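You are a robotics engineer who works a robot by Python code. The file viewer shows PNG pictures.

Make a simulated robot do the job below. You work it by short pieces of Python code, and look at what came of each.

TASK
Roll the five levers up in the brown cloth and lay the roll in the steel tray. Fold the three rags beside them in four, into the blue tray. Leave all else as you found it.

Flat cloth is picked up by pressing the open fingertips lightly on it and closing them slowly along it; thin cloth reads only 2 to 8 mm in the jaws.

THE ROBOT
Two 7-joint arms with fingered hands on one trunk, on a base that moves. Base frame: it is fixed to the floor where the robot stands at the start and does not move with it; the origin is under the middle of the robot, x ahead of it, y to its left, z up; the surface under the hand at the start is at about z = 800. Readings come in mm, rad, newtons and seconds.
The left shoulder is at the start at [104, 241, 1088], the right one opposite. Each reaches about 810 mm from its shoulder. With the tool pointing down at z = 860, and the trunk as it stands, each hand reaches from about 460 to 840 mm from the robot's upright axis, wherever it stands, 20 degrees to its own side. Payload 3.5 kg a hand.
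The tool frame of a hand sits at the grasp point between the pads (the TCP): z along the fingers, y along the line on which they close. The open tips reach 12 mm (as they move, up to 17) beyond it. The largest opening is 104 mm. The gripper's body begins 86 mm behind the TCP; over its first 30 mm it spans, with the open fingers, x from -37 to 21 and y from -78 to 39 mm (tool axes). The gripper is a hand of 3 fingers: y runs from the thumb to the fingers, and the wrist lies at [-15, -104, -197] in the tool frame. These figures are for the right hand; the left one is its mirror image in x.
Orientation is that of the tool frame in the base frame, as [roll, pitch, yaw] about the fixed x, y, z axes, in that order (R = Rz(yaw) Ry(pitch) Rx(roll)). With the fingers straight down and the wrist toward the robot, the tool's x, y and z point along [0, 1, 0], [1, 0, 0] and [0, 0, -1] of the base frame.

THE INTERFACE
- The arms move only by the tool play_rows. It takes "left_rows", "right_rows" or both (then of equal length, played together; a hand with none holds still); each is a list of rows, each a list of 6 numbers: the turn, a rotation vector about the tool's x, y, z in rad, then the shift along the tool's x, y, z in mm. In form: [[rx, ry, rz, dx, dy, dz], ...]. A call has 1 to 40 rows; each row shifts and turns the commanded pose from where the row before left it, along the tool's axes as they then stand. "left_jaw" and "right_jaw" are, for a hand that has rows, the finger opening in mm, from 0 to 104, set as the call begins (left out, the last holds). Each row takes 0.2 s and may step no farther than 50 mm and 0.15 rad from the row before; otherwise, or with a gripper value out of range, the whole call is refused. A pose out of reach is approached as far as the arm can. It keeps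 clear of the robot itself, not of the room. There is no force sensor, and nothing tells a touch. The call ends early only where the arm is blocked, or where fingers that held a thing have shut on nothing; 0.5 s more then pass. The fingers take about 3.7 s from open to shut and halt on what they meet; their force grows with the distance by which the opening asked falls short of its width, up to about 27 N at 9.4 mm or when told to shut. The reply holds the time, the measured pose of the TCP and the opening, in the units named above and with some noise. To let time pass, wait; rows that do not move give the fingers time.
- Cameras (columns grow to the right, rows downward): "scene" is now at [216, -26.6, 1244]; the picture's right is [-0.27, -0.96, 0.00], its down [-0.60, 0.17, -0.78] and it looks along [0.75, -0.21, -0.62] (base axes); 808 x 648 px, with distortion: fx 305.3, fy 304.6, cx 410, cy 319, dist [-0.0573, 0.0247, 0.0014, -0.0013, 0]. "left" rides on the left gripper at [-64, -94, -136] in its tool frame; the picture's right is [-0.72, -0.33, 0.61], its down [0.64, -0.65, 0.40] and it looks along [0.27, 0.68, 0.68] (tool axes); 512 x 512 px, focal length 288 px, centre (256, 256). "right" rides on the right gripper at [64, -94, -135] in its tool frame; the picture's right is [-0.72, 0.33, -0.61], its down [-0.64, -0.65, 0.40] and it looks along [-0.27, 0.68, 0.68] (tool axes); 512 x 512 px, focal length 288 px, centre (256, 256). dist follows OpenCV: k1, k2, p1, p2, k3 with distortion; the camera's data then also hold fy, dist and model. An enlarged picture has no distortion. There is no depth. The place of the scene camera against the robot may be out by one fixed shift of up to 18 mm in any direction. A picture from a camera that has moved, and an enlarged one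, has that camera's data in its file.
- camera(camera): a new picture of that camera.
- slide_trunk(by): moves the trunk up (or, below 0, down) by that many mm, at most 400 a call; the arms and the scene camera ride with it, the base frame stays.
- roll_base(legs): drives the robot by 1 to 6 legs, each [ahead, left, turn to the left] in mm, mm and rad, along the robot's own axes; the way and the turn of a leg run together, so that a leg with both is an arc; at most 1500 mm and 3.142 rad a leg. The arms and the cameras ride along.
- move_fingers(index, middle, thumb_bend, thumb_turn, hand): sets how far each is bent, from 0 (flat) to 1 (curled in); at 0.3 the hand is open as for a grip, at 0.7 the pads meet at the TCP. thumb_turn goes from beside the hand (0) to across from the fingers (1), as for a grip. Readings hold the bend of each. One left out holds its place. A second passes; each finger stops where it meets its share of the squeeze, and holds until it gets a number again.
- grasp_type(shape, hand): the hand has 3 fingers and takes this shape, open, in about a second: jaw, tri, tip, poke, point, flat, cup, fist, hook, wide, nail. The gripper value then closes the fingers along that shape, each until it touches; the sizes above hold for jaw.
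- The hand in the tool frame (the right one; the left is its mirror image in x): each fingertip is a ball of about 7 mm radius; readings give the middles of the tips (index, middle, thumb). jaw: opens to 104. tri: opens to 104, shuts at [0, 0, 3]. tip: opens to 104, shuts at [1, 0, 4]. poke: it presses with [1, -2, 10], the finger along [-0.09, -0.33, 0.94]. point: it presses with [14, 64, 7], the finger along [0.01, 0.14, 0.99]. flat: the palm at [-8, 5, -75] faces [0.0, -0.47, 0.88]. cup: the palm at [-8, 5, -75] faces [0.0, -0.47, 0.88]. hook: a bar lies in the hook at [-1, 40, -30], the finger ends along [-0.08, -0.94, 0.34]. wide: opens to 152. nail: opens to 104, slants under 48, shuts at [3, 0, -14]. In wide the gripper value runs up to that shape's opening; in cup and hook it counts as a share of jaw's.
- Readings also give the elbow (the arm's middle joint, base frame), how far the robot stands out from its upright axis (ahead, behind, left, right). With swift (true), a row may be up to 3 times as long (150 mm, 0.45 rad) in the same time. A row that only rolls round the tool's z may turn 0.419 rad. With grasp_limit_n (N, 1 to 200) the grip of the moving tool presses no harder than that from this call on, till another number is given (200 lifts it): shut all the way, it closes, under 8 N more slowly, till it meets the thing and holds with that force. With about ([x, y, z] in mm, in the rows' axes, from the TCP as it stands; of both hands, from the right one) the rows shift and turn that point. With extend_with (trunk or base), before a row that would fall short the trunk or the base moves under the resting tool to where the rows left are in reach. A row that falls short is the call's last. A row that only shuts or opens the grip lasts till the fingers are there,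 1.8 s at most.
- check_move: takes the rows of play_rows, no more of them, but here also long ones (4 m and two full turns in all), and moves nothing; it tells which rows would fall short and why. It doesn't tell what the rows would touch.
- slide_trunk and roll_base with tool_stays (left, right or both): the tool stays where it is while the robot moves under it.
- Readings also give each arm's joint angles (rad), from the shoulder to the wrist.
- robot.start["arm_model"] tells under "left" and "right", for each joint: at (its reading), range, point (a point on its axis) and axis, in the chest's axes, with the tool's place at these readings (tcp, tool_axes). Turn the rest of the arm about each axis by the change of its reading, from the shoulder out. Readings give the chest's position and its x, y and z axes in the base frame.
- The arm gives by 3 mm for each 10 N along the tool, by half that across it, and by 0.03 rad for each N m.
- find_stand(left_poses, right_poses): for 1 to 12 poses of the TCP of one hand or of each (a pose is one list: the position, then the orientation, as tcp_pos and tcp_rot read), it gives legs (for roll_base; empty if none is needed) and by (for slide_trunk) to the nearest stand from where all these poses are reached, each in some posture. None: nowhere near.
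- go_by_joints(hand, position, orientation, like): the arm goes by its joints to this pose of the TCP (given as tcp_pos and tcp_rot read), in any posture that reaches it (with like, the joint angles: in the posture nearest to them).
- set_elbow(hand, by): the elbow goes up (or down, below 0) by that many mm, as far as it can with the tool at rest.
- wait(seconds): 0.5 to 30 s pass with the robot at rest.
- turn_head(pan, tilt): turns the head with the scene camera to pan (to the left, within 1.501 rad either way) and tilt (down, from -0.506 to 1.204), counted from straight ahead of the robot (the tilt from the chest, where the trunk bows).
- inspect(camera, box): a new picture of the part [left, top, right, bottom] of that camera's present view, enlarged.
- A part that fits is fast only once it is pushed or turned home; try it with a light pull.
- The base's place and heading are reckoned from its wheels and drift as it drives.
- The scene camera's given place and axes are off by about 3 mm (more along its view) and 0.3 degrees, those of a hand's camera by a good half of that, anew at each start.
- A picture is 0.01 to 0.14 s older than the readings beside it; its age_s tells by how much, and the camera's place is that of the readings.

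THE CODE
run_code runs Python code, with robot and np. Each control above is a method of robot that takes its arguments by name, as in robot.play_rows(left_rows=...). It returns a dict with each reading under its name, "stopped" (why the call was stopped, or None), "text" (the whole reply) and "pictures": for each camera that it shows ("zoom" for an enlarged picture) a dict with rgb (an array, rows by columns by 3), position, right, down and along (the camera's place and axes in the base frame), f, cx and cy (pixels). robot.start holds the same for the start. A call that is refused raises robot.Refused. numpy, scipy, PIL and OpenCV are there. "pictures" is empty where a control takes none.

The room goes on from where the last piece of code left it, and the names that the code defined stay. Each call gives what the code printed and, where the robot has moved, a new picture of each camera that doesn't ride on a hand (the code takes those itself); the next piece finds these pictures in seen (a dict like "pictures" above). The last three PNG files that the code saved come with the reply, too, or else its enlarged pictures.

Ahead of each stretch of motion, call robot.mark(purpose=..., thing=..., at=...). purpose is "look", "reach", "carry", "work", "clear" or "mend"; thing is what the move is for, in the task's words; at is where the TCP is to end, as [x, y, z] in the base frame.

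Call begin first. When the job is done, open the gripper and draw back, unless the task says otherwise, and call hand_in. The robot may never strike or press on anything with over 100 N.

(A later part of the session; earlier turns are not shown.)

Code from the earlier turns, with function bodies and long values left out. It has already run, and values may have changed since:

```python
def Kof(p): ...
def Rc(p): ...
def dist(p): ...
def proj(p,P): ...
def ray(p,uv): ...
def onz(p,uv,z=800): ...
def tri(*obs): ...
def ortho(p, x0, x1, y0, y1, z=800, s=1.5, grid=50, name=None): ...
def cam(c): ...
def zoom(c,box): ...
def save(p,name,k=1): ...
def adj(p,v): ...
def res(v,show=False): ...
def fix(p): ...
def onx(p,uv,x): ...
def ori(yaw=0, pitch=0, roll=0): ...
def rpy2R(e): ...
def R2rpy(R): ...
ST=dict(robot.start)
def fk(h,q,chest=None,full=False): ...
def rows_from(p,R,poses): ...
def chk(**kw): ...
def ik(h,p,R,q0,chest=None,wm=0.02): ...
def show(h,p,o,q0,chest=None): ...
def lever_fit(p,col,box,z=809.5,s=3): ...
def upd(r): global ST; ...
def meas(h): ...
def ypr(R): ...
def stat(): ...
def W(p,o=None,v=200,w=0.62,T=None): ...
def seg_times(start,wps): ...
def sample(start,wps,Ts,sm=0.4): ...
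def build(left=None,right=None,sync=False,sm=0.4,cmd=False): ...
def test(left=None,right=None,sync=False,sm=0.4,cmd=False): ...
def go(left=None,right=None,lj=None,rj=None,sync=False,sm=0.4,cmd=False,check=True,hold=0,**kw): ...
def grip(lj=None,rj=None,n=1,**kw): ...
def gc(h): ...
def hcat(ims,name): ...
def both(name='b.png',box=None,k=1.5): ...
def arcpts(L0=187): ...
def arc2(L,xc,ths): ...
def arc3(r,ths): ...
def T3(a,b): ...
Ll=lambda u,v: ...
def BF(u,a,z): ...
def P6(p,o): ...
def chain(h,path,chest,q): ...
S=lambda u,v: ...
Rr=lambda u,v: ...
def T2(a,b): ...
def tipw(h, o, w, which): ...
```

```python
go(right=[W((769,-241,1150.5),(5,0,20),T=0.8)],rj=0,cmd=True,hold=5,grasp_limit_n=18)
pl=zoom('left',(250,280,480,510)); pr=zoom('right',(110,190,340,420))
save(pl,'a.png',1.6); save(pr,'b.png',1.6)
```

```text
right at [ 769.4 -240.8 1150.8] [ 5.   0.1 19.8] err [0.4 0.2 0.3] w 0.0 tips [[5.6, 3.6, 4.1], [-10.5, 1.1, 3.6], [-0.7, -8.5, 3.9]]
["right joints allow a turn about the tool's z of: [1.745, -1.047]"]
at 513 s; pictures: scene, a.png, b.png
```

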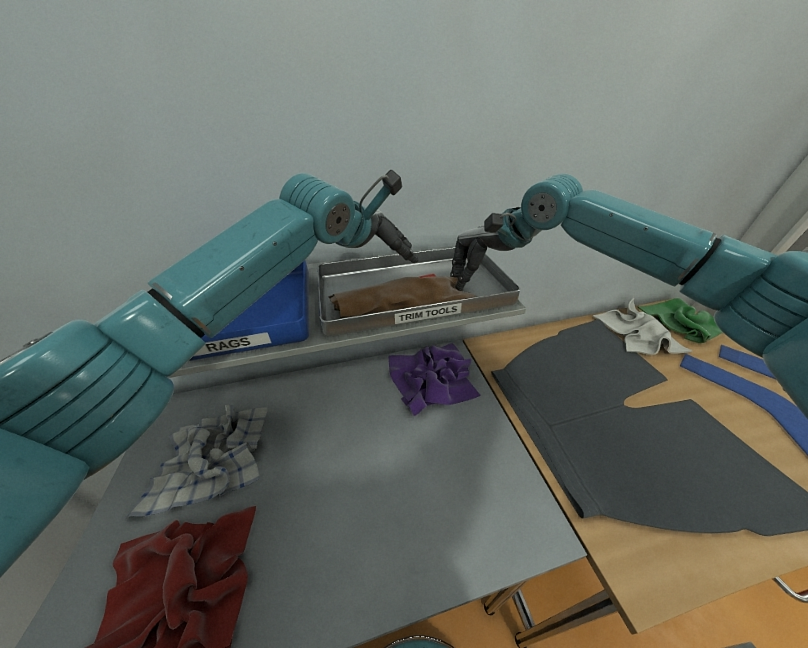

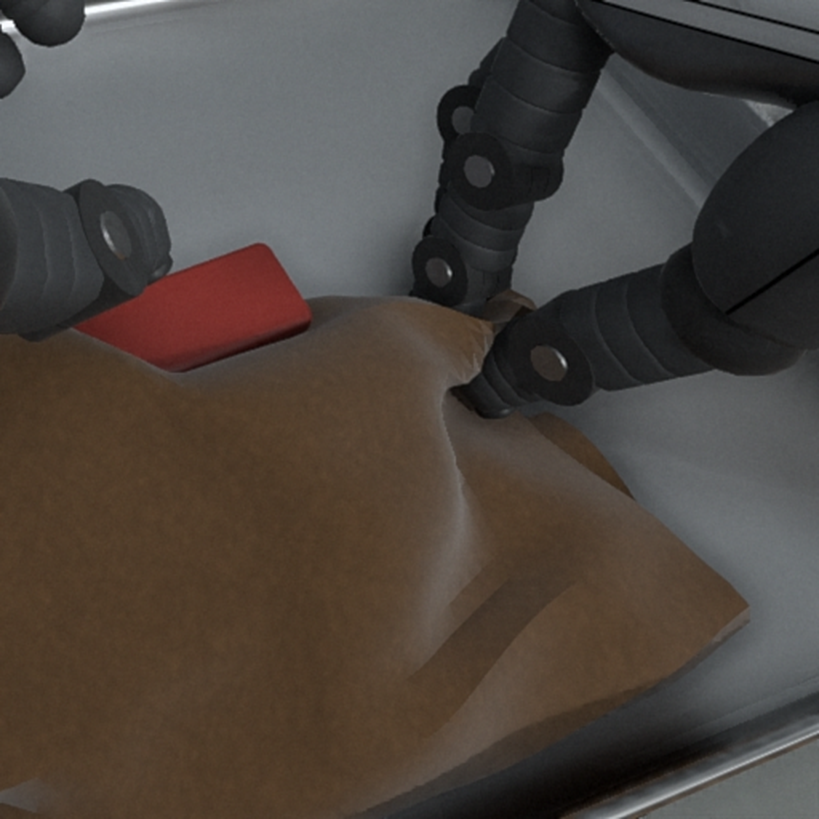

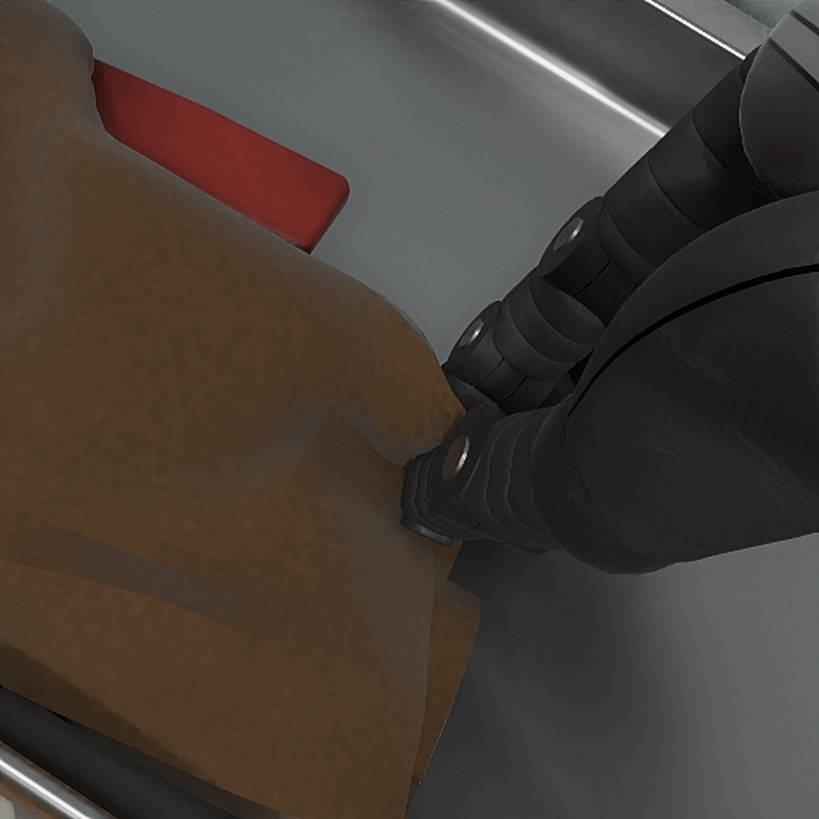

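```python
def TH(a,b,k=1.6): return tri((pl,np.array(a)/k),(pr,np.array(b)/k))
print(TH((265,244),(349,180)), TH((311,316),(316,240)), TH((305,333),(310,251)))
print('cross far',TH((78,328),(95,60)))
print('bulge',TH((385,305),(345,400)))
```

```text
(array([ 792.9, -198.1, 1163.9]), array([0.2, 0.2])) (array([ 777. , -200.6, 1163.9]), array([0.6, 0.6])) (array([ 776.2, -199.9, 1160.3]), array([1.3, 1.3]))
cross far (array([ 783.3, -152.8, 1167.8]), array([0.7, 0.7]))
bulge (array([ 772.1, -220.3, 1149.6]), array([7.8, 7.8]))
at 513 s; pictures: none, as the robot has not moved
```

```python
lo=(3,0,-44)
tcp=np.array([789,-216,1157.5])-tipw('left',lo,30,'t'); print(tcp)
robot.mark(purpose='mend',thing='red lever (stop at its tip)',at=[float(v) for v in tcp])
go(left=[W(tcp+[0,0,22],lo,v=110),W(tcp,lo,v=50)])
both('a.png')
```

```text
[ 811.4 -212.7 1159.7]
Traceback (most recent call last):
  File "code142", line 4, in <module>
    go(left=[W(tcp+[0,0,22],lo,v=110),W(tcp,lo,v=50)])
    ~~^^^^^^^^^^^^^^^^^^^^^^^^^^^^^^^^^^^^^^^^^^^^^^^^
  File "code11", line 44, in go
    if 'every row is in reach' not in t: raise RuntimeError(t)
                                         ^^^^^^^^^^^^^^^^^^^^^
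RuntimeError: left hand would fall short: row 6 (row 6: joint 2 at its end (1 is at the shoulder); short by 10.0 mm and 0.0 rad; the last pose is in reach with the trunk moved by -50.0 mm; with extend_with the robot looks for a place from which the rows are in reach)
at 514 s; pictures: scene
```

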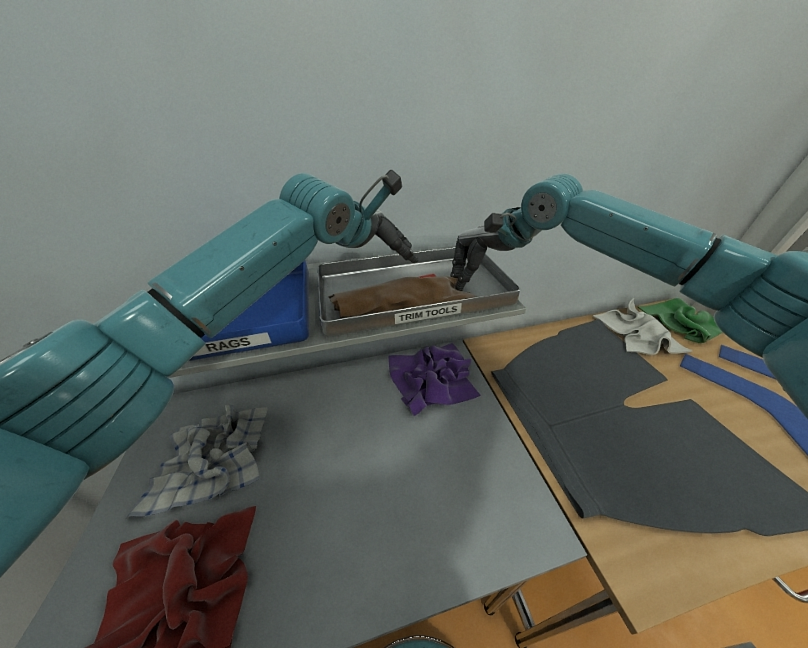

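```python
for lo in [(3,10,-44),(0,14,-44),(5,16,-42),(3,8,-48),(8,20,-40)]:
    tcp=np.array([789,-216,1157.5])-tipw('left',lo,30,'t')
    print(lo,np.round(tcp),np.round(tcp+tipw('left',lo,30,'m')),test(left=[W(tcp+[0,0,22],lo,v=110),W(tcp,lo,v=50)])[:120])
```

```text
(3, 10, -44) [ 811. -213. 1164.] [ 834. -206. 1157.] every row is in reach
(0, 14, -44) [ 810. -214. 1165.] [ 834. -209. 1160.] every row is in reach
(5, 16, -42) [ 810. -212. 1166.] [ 833. -205. 1162.] every row is in reach
(3, 8, -48) [ 811. -213. 1163.] [ 834. -207. 1155.] every row is in reach
(8, 20, -40) [ 809. -211. 1167.] [ 832. -202. 1165.] every row is in reach
at 517 s; pictures: scene
```

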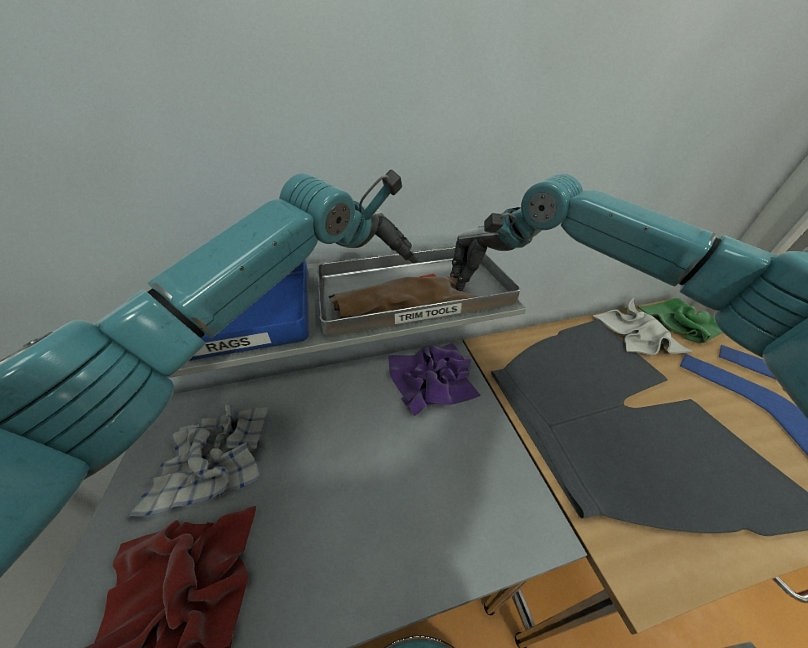

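```python
for lo in [(-45,28,0),(-35,28,-10),(-25,25,-20),(-45,22,-10),(-30,30,-15)]:
    tcp=np.array([787,-209,1157])-ori(*lo)@np.array([-1.6,0.3,3.4])
    print(lo,np.round(tcp),np.round(ori(*lo)@np.array([0.09,-0.33,0.94]),2),test(left=[W(tcp+[0,0,25],lo,v=110),W(tcp,lo,v=50)])[:150])
```

```text
(-45, 28, 0) [ 787. -207. 1160.] [ 0.2 -0.  -1. ] every row is in reach
(-35, 28, -10) [ 787. -206. 1160.] [ 0.1 -0.1 -1. ] every row is in reach
(-25, 25, -20) [ 787. -206. 1159.] [-0.  -0.2 -1. ] every row is in reach
(-45, 22, -10) [ 788. -206. 1160.] [-0.  -0.1 -1. ] every row is in reach
(-30, 30, -15) [ 787. -206. 1159.] [ 0.1 -0.2 -1. ] every row is in reach
at 521 s; pictures: scene
```

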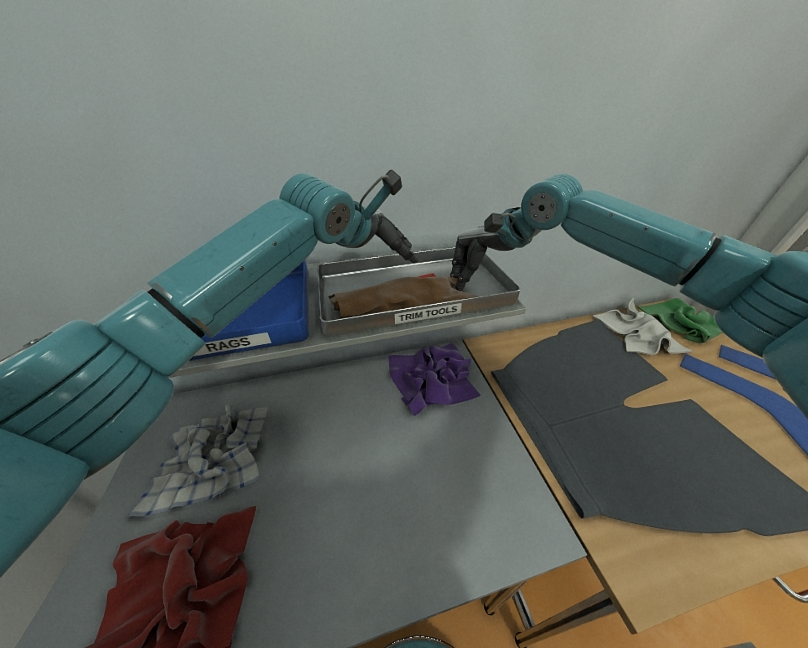

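```python
lo=(-30,25,-17)
tcpS=np.array([787.5,-210,1157])-ori(*lo)@np.array([-1.6,0.3,3.4])
robot.mark(purpose='mend',thing='red lever (stop at its tip)',at=[float(v) for v in tcpS])
upd(robot.grasp_type(shape='poke',hand='left'))
go(left=[W(tcpS+[0,0,24],lo,v=110)])
both('a.png')
ps=fix(zoom('scene',(380,230,505,330))); save(ps,'b.png',1.2)
```

```text
left at [ 787.8 -206.9 1183.5] [-29.8  25.3 -17.3] err [0.3 0.2 0.1] w 0.0 tips [[-2.2, 0.8, 3.3], [8.9, -4.1, -46.3], [-5.6, -2.5, -41.3]]
["left joints allow a turn about the tool's z of: [0.0, -0.698]"]
at 527 s; pictures: scene, a.png, b.png
```

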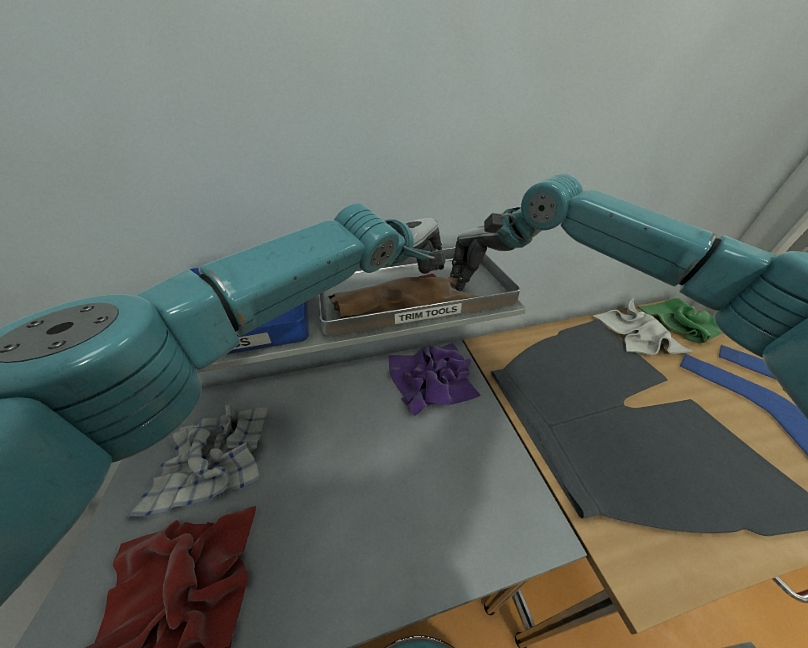

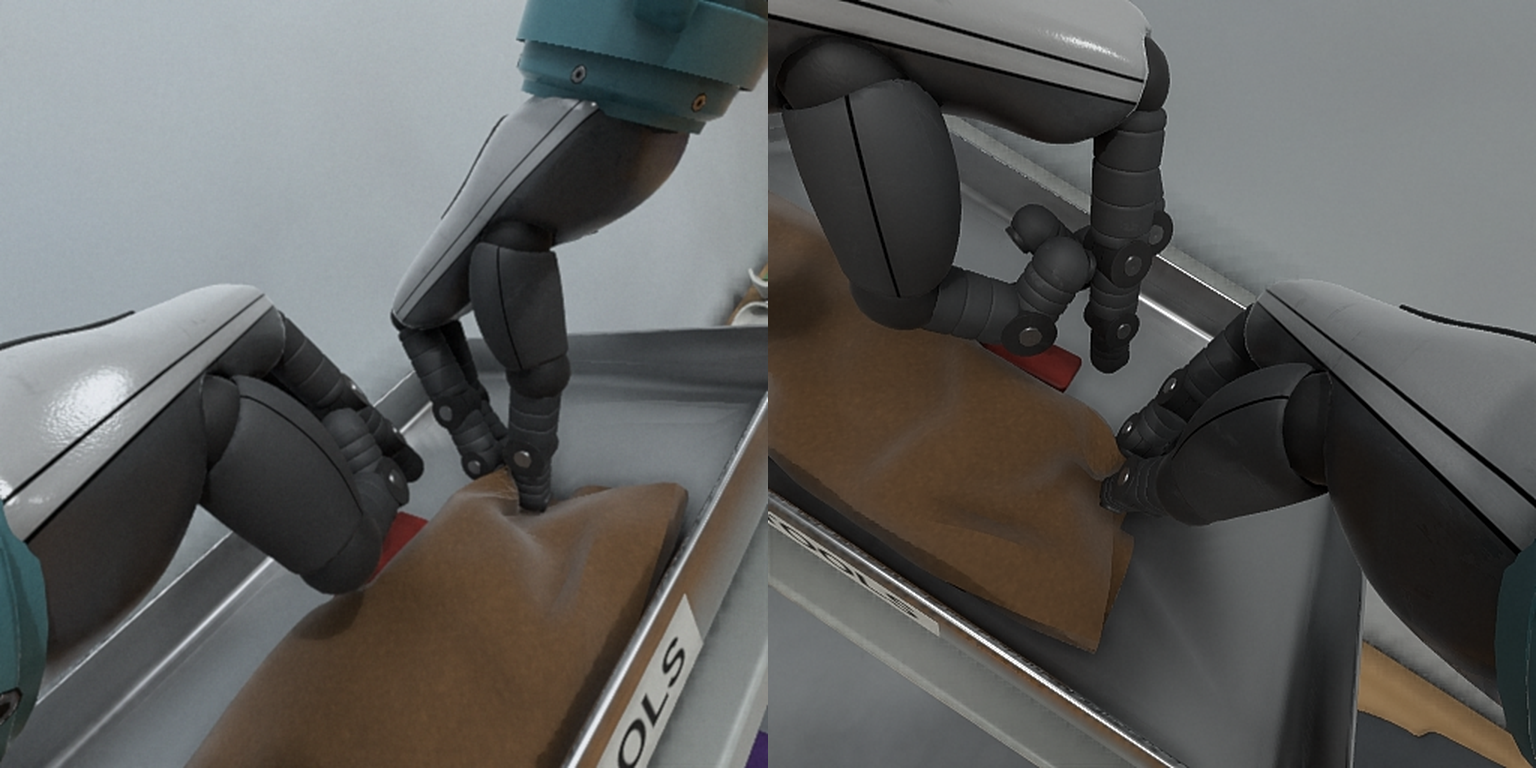

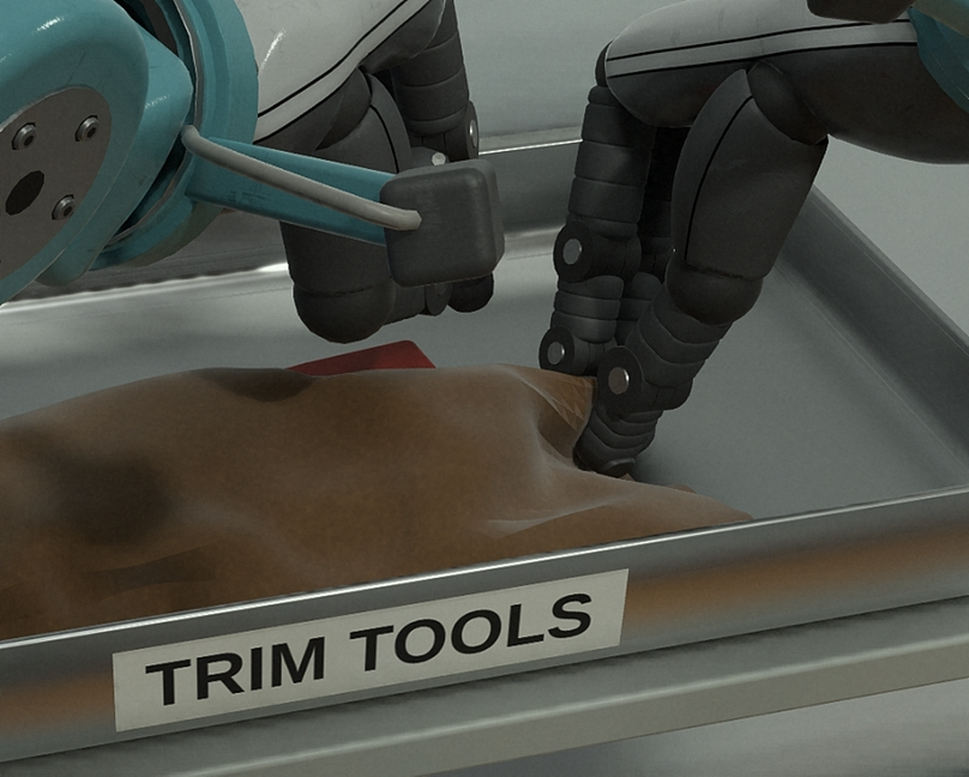

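```python
pr=cam('right')
k=tri((ps,np.array((340,298))/1.2),(pr,np.array((895-768,295))/1.5)); print(k)
p,R=meas('left')[:2] if isinstance(meas('left'),tuple) else (None,None)
print(p,R)
print(R.T@(k[0]-p))
pl=cam('left')
k2=tri((pl,np.array((392,487))/1.5),(pr,np.array((1030-768,335))/1.5)); print(k2,R.T@(k2[0]-p))
print({a:b for a,b in ST.items() if 'left' in a and 'joint' not in a})
```

```text
(array([ 740.4, -161.1, 1208.3]), array([0.4, 0.4]))
[ 787.8 -206.9 1183.5] [[ 0.6  0.8  0.2]
 [ 0.8 -0.4 -0.5]
 [-0.3  0.4 -0.9]]
[  0.7 -47.3 -52.3]
(array([ 760.8, -190.4, 1198.8]), array([0.2, 0.2])) [ -7.3 -22.1 -26.4]
{'left_tcp_pos': [787.8, -206.9, 1183.5], 'left_tcp_rot': [2.682, 0.272, 0.918], 'left_width': 0.0, 'left_shape': 'poke', 'left_bend': [0.71, 0.93, 1.0, 1.0], 'left_fingertips': [[-2.2, 0.8, 3.3], [8.9, -4.1, -46.3], [-5.6, -2.5, -41.3]], 'left_elbow': [493.0, 156.0, 1306.0], 'trunk travel left (down, up)': [-406.0, 349.0]}
at 530 s; pictures: none, as the robot has not moved
```

```python
for lo in [(-20,12,-30),(-22,15,-28),(-25,18,-25)]:
    tcpS=np.array([787.5,-210.5,1159])-ori(*lo)@np.array([-2.2,0.8,3.3])
    t=test(left=[W(tcpS,lo,v=45)]); print(lo,np.round(tcpS),np.round(ori(*lo)@np.array([0.09,-0.33,0.94]),2),t[:100])
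    if 'every row' in t: break
else: raise SystemExit
go(left=[W(tcpS,lo,v=45)])
pr=zoom('right',(90,150,300,360)); save(pr,'a.png',1.6)
ps=fix(zoom('scene',(380,230,505,330))); save(ps,'b.png',1.2)
```

```text
(-20, 12, -30) [ 788. -207. 1161.] [-0.3 -0.3 -0.9] every row is in reach
left at [ 787.  -207.3 1160.8] [-19.9  11.8 -30. ] err [-0.6 -0.5  0.2] w 0.0 tips [[-2.2, 0.8, 3.3], [8.9, -4.1, -46.3], [-5.6, -2.5, -41.3]]
["left joints allow a turn about the tool's z of: [0.0, -0.349]"]
at 535 s; pictures: scene, a.png, b.png
```

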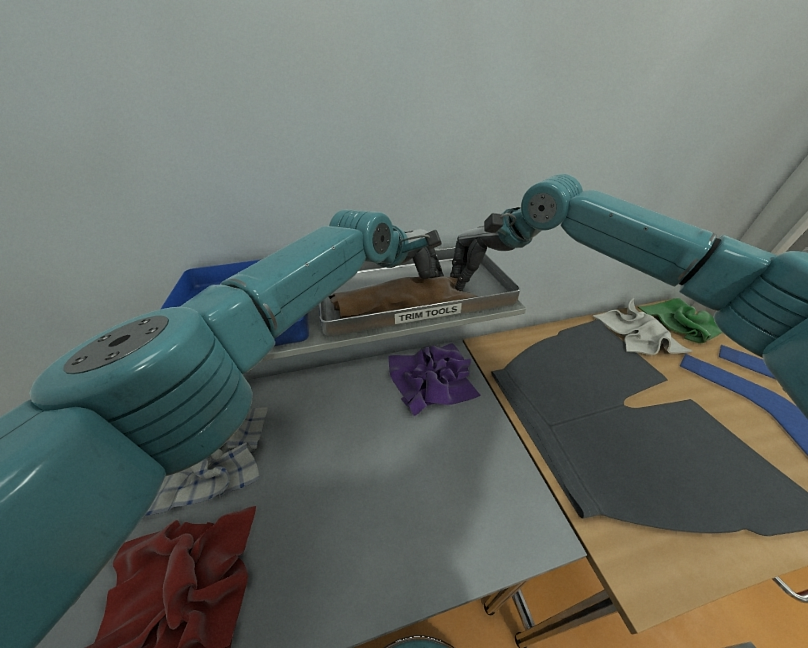

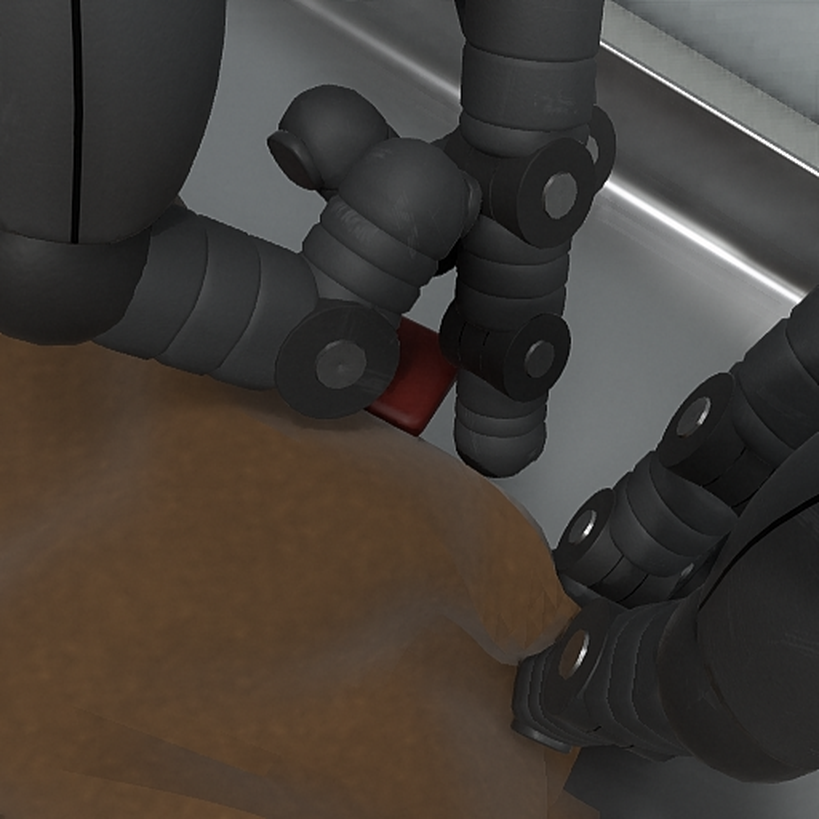

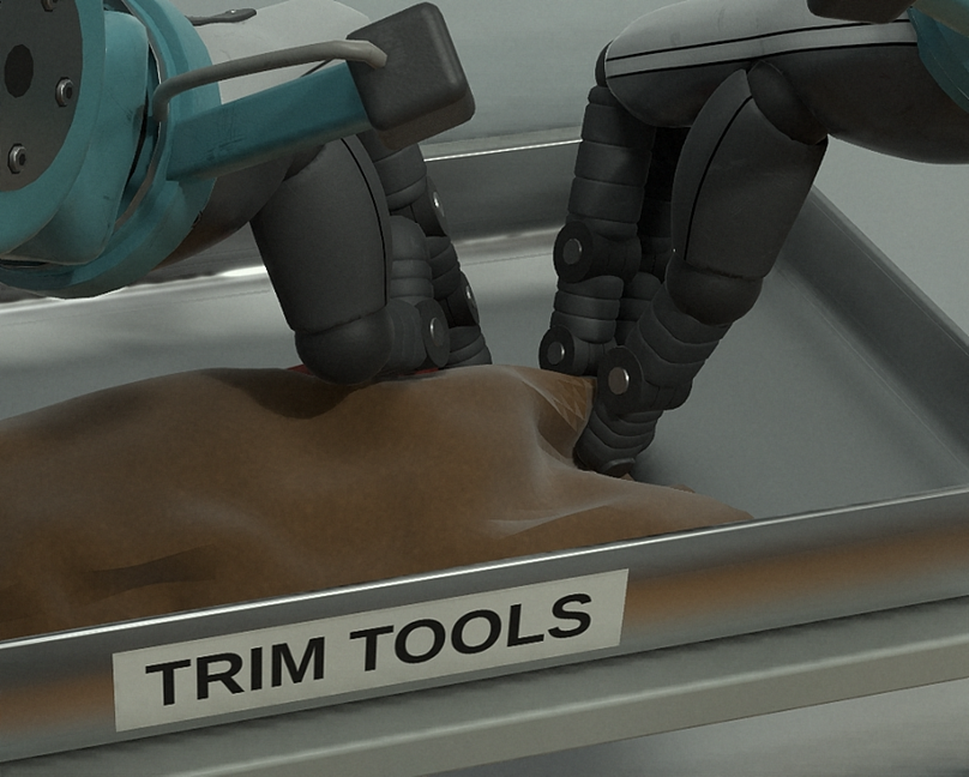

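```python
robot.mark(purpose='mend',thing='brown cloth (drawn over the red blade)',at=[772,-269,1156])
go(right=[W((772,-269,1156),(5,0,20),v=28)],cmd=True)
pr=zoom('right',(50,130,290,370)); save(pr,'a.png',1.6)
ps=fix(zoom('scene',(310,220,510,340))); save(ps,'b.png',1.5)
stat()
```

```text
right at [ 772.3 -268.6 1156.5] [ 5.   0.1 19.8] err [0.3 0.4 0.5] w 0.0 tips [[5.6, 3.6, 4.1], [-13.0, 0.2, 2.7], [-2.4, -7.4, 3.8]]
["right joints allow a turn about the tool's z of: [1.745, -1.047]"]
left [ 786.9 -207.8 1160.9] [-19.9  11.8 -30. ] w 0.0 tips [[-1.8, -0.3, 3.0], [8.9, -4.1, -46.3], [-5.6, -2.5, -41.3]] q [1.559, -0.316, -1.388, 0.475, 1.452, -0.623, 0.515] elb [480.0, 119.0, 1296.0]
right [ 772.3 -268.6 1156.5] [ 5.   0.1 19.8] w 0.0 tips [[5.6, 3.6, 4.1], [-13.0, 0.2, 2.7], [-2.4, -7.4, 3.8]] q [1.51, 0.876, -1.288, 1.358, 1.492, -1.019, 0.483] elb [416.0, -455.0, 1293.0]
t 537.1 base [159.2, -1.9, 0.002] chest [182.3, -0.4, 1312.0] [0.9983, 0.0, -0.0584] trunk [-406.0, 349.0]
at 538 s; pictures: scene, a.png, b.png
```

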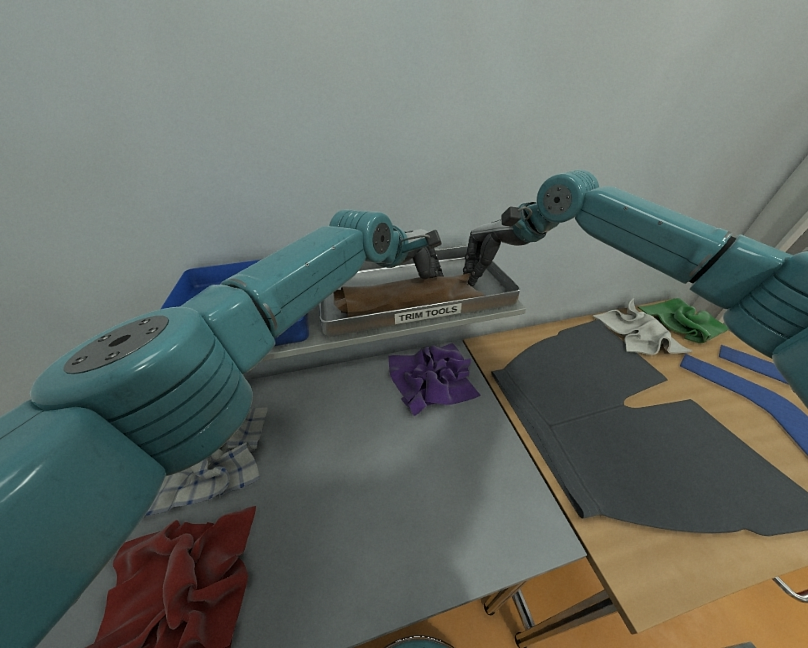

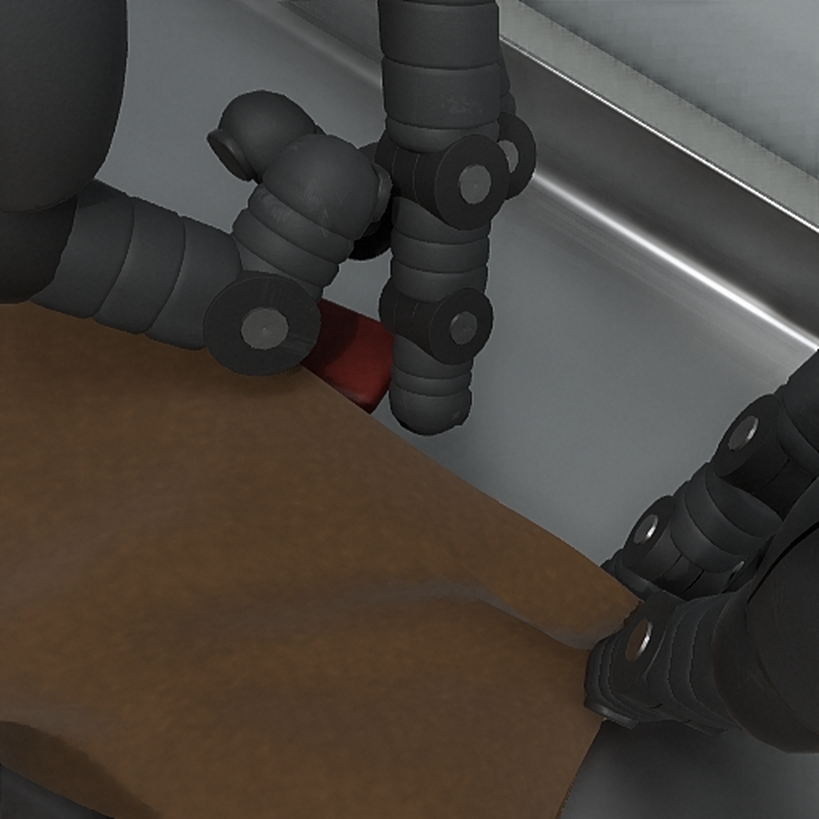

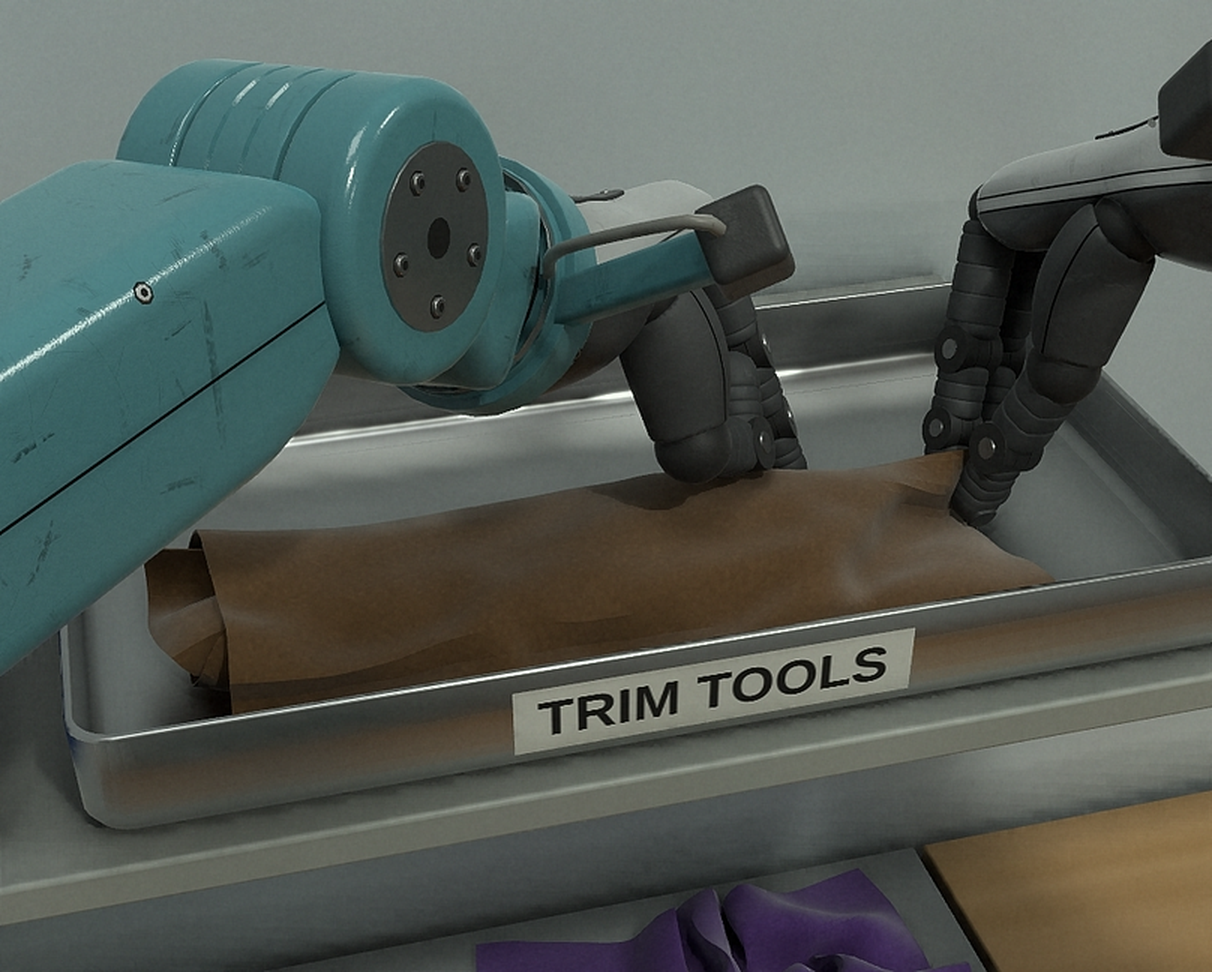

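```python
go(right=[W((776,-297,1160),(5,0,18),v=28)],cmd=True)
pr=zoom('right',(20,110,290,380)); save(pr,'a.png',1.6)
ps=fix(zoom('scene',(310,220,510,340))); save(ps,'b.png',1.5)
stat()
```

```text
right at [ 777.  -296.2 1160. ] [ 5.1 -0.1 17.9] err [1.  0.8 0. ] w 0.0 tips [[5.6, 3.6, 4.1], [-13.0, 0.2, 2.7], [-2.4, -7.4, 3.8]]
["right joints allow a turn about the tool's z of: [1.745, -0.873]"]
left [ 786.8 -207.9 1160.9] [-19.9  11.8 -30. ] w 0.0 tips [[-1.8, -0.3, 3.0], [8.9, -4.1, -46.3], [-5.6, -2.5, -41.3]] q [1.559, -0.316, -1.388, 0.475, 1.452, -0.623, 0.515] elb [480.0, 119.0, 1296.0]
right [ 777.  -296.2 1160. ] [ 5.1 -0.1 17.9] w 0.0 tips [[5.6, 3.6, 4.1], [-13.0, 0.2, 2.7], [-2.4, -7.4, 3.8]] q [1.518, 0.883, -1.272, 1.288, 1.513, -1.052, 0.387] elb [415.0, -456.0, 1296.0]
t 543.2 base [159.2, -1.9, 0.002] chest [182.3, -0.4, 1312.0] [0.9983, 0.0, -0.0584] trunk [-406.0, 349.0]
at 545 s; pictures: scene, a.png, b.png
```

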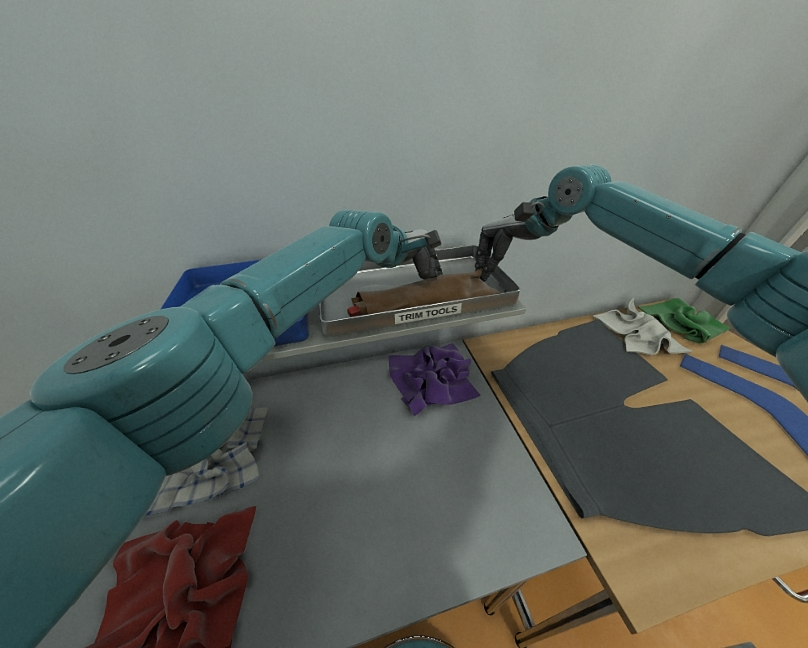

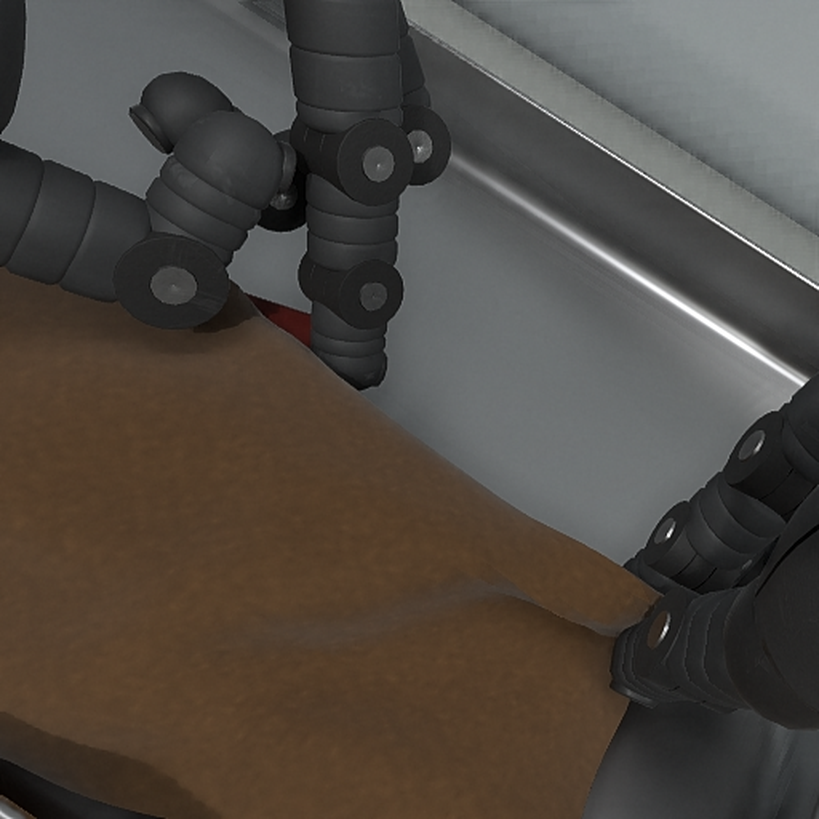

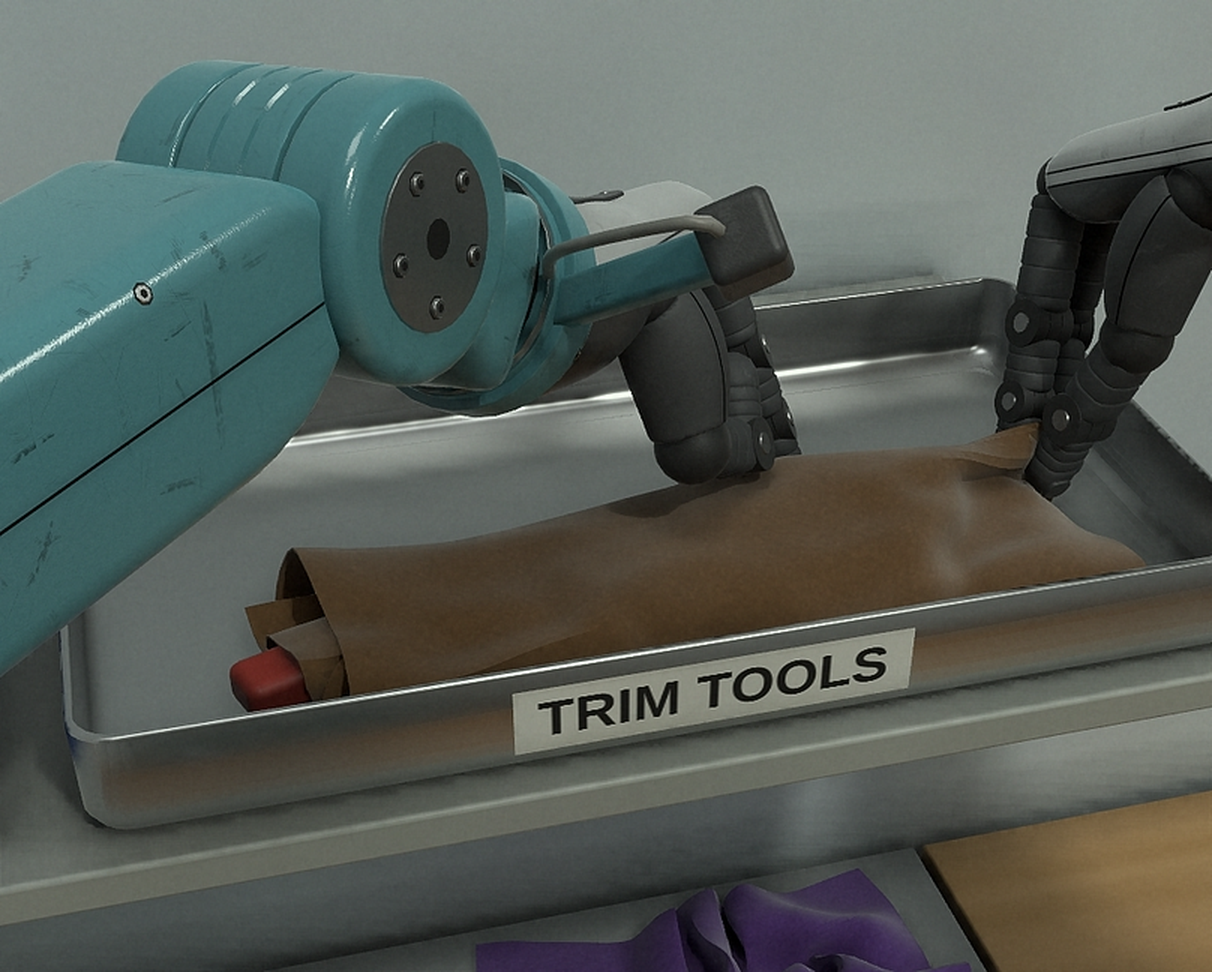

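```python
robot.mark(purpose='mend',thing='red lever (pushed back into the cloth)',at=[784,-192,1160])
go(left=[W((784.5,-192,1160),(-20,12,-30),v=25)],cmd=True)
pr=zoom('right',(0,100,240,340)); save(pr,'a.png',1.6)
ps=fix(zoom('scene',(310,220,510,340))); save(ps,'b.png',1.5)
stat()
```

```text
left at [ 784.6 -192.6 1160.2] [-19.9  11.9 -29.9] err [ 0.1 -0.6  0.2] w 0.0 tips [[-2.5, 0.6, 3.6], [8.9, -4.1, -46.3], [-5.6, -2.5, -41.3]]
["left joints allow a turn about the tool's z of: [0.175, -0.524]"]
left [ 784.6 -192.6 1160.2] [-19.9  11.9 -29.9] w 0.0 tips [[-2.5, 0.6, 3.6], [8.9, -4.1, -46.3], [-5.6, -2.5, -41.3]] q [1.553, -0.208, -1.428, 0.656, 1.386, -0.625, 0.644] elb [491.0, 150.0, 1293.0]
right [ 777.  -296.6 1160.1] [ 5.1 -0.1 17.9] w 0.0 tips [[5.6, 3.6, 4.1], [-13.0, 0.2, 2.7], [-2.4, -7.4, 3.8]] q [1.518, 0.883, -1.272, 1.288, 1.513, -1.052, 0.386] elb [415.0, -457.0, 1296.0]
t 546.6 base [159.2, -1.9, 0.002] chest [182.3, -0.3, 1312.0] [0.9983, 0.0, -0.0584] trunk [-406.0, 349.0]
at 548 s; pictures: scene, a.png, b.png
```

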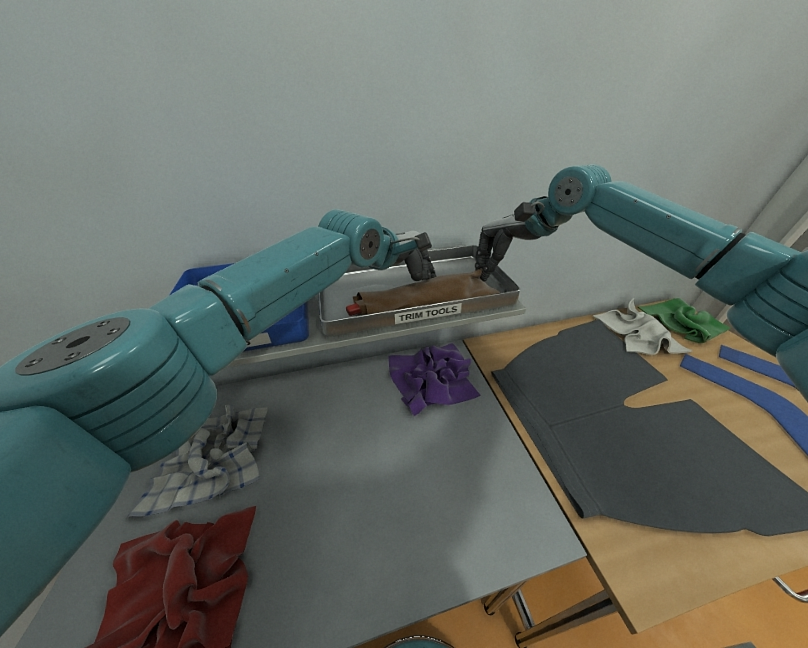

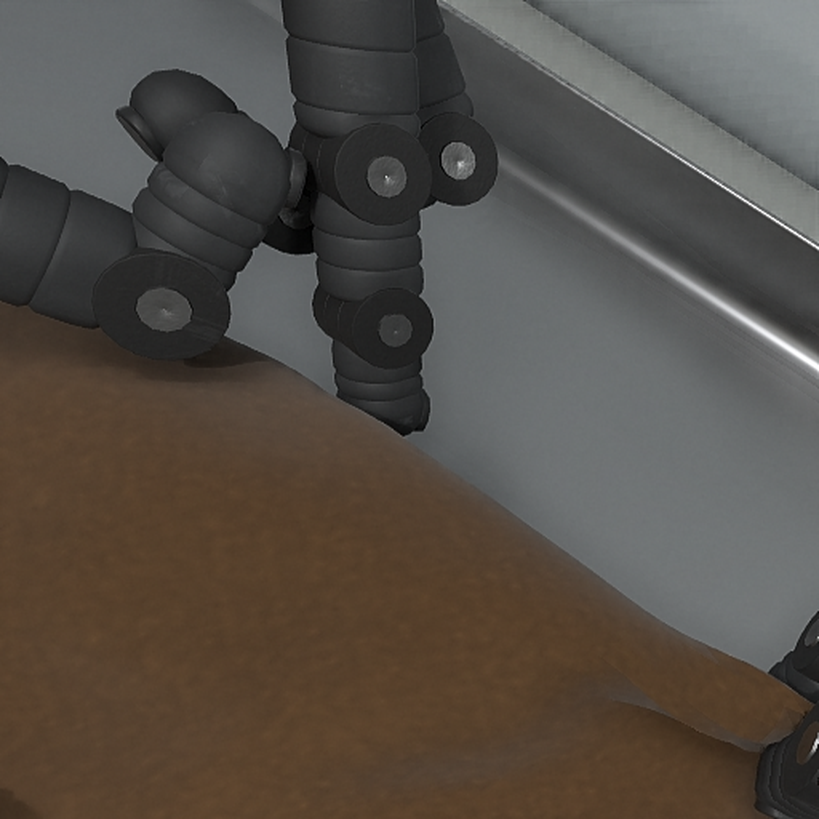

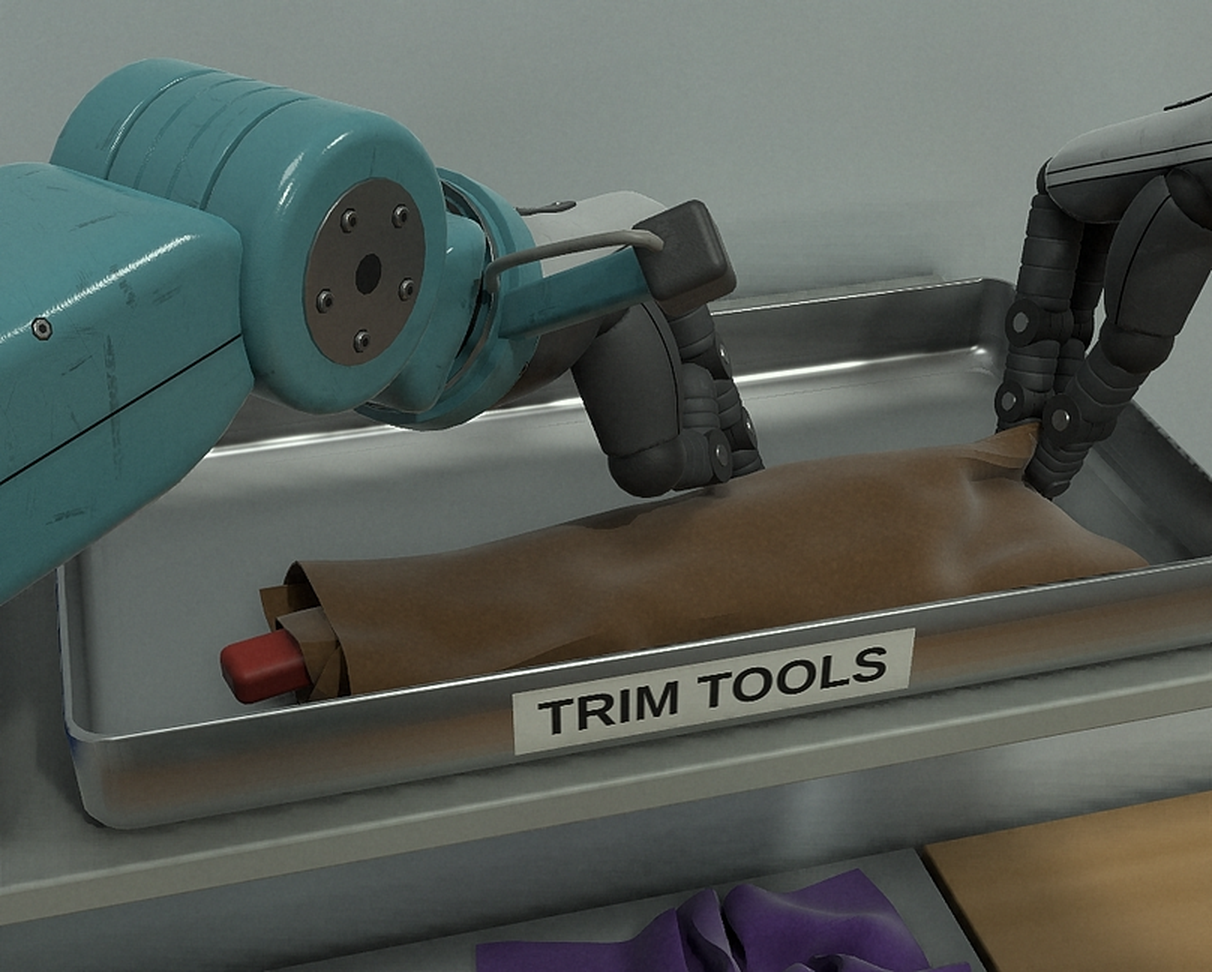

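```python
robot.mark(purpose='mend',thing='red lever (its butt)',at=[742,-30,1205])
go(left=[W((790,-180,1200),(-15,10,-30),v=120),W((748,-25,1212),(8,0,-15),v=200)])
upd(robot.grasp_type(shape='jaw',hand='left'))
pl=zoom('left',(230,240,430,440)); save(pl,'a.png',1.8)
ps=fix(zoom('scene',(320,280,390,336))); save(ps,'b.png',1.3)
both('c.png')
```

```text
left at [ 747.9  -24.6 1212. ] [  7.9   0.1 -15. ] err [-0.1  0.4  0. ] w 0.0 tips [[-2.5, 0.6, 3.6], [8.9, -4.1, -46.3], [-5.6, -2.5, -41.3]]
["left joints allow a turn about the tool's z of: [1.745, -0.873]"]
at 554 s; pictures: scene, a.png, b.png, c.png
```

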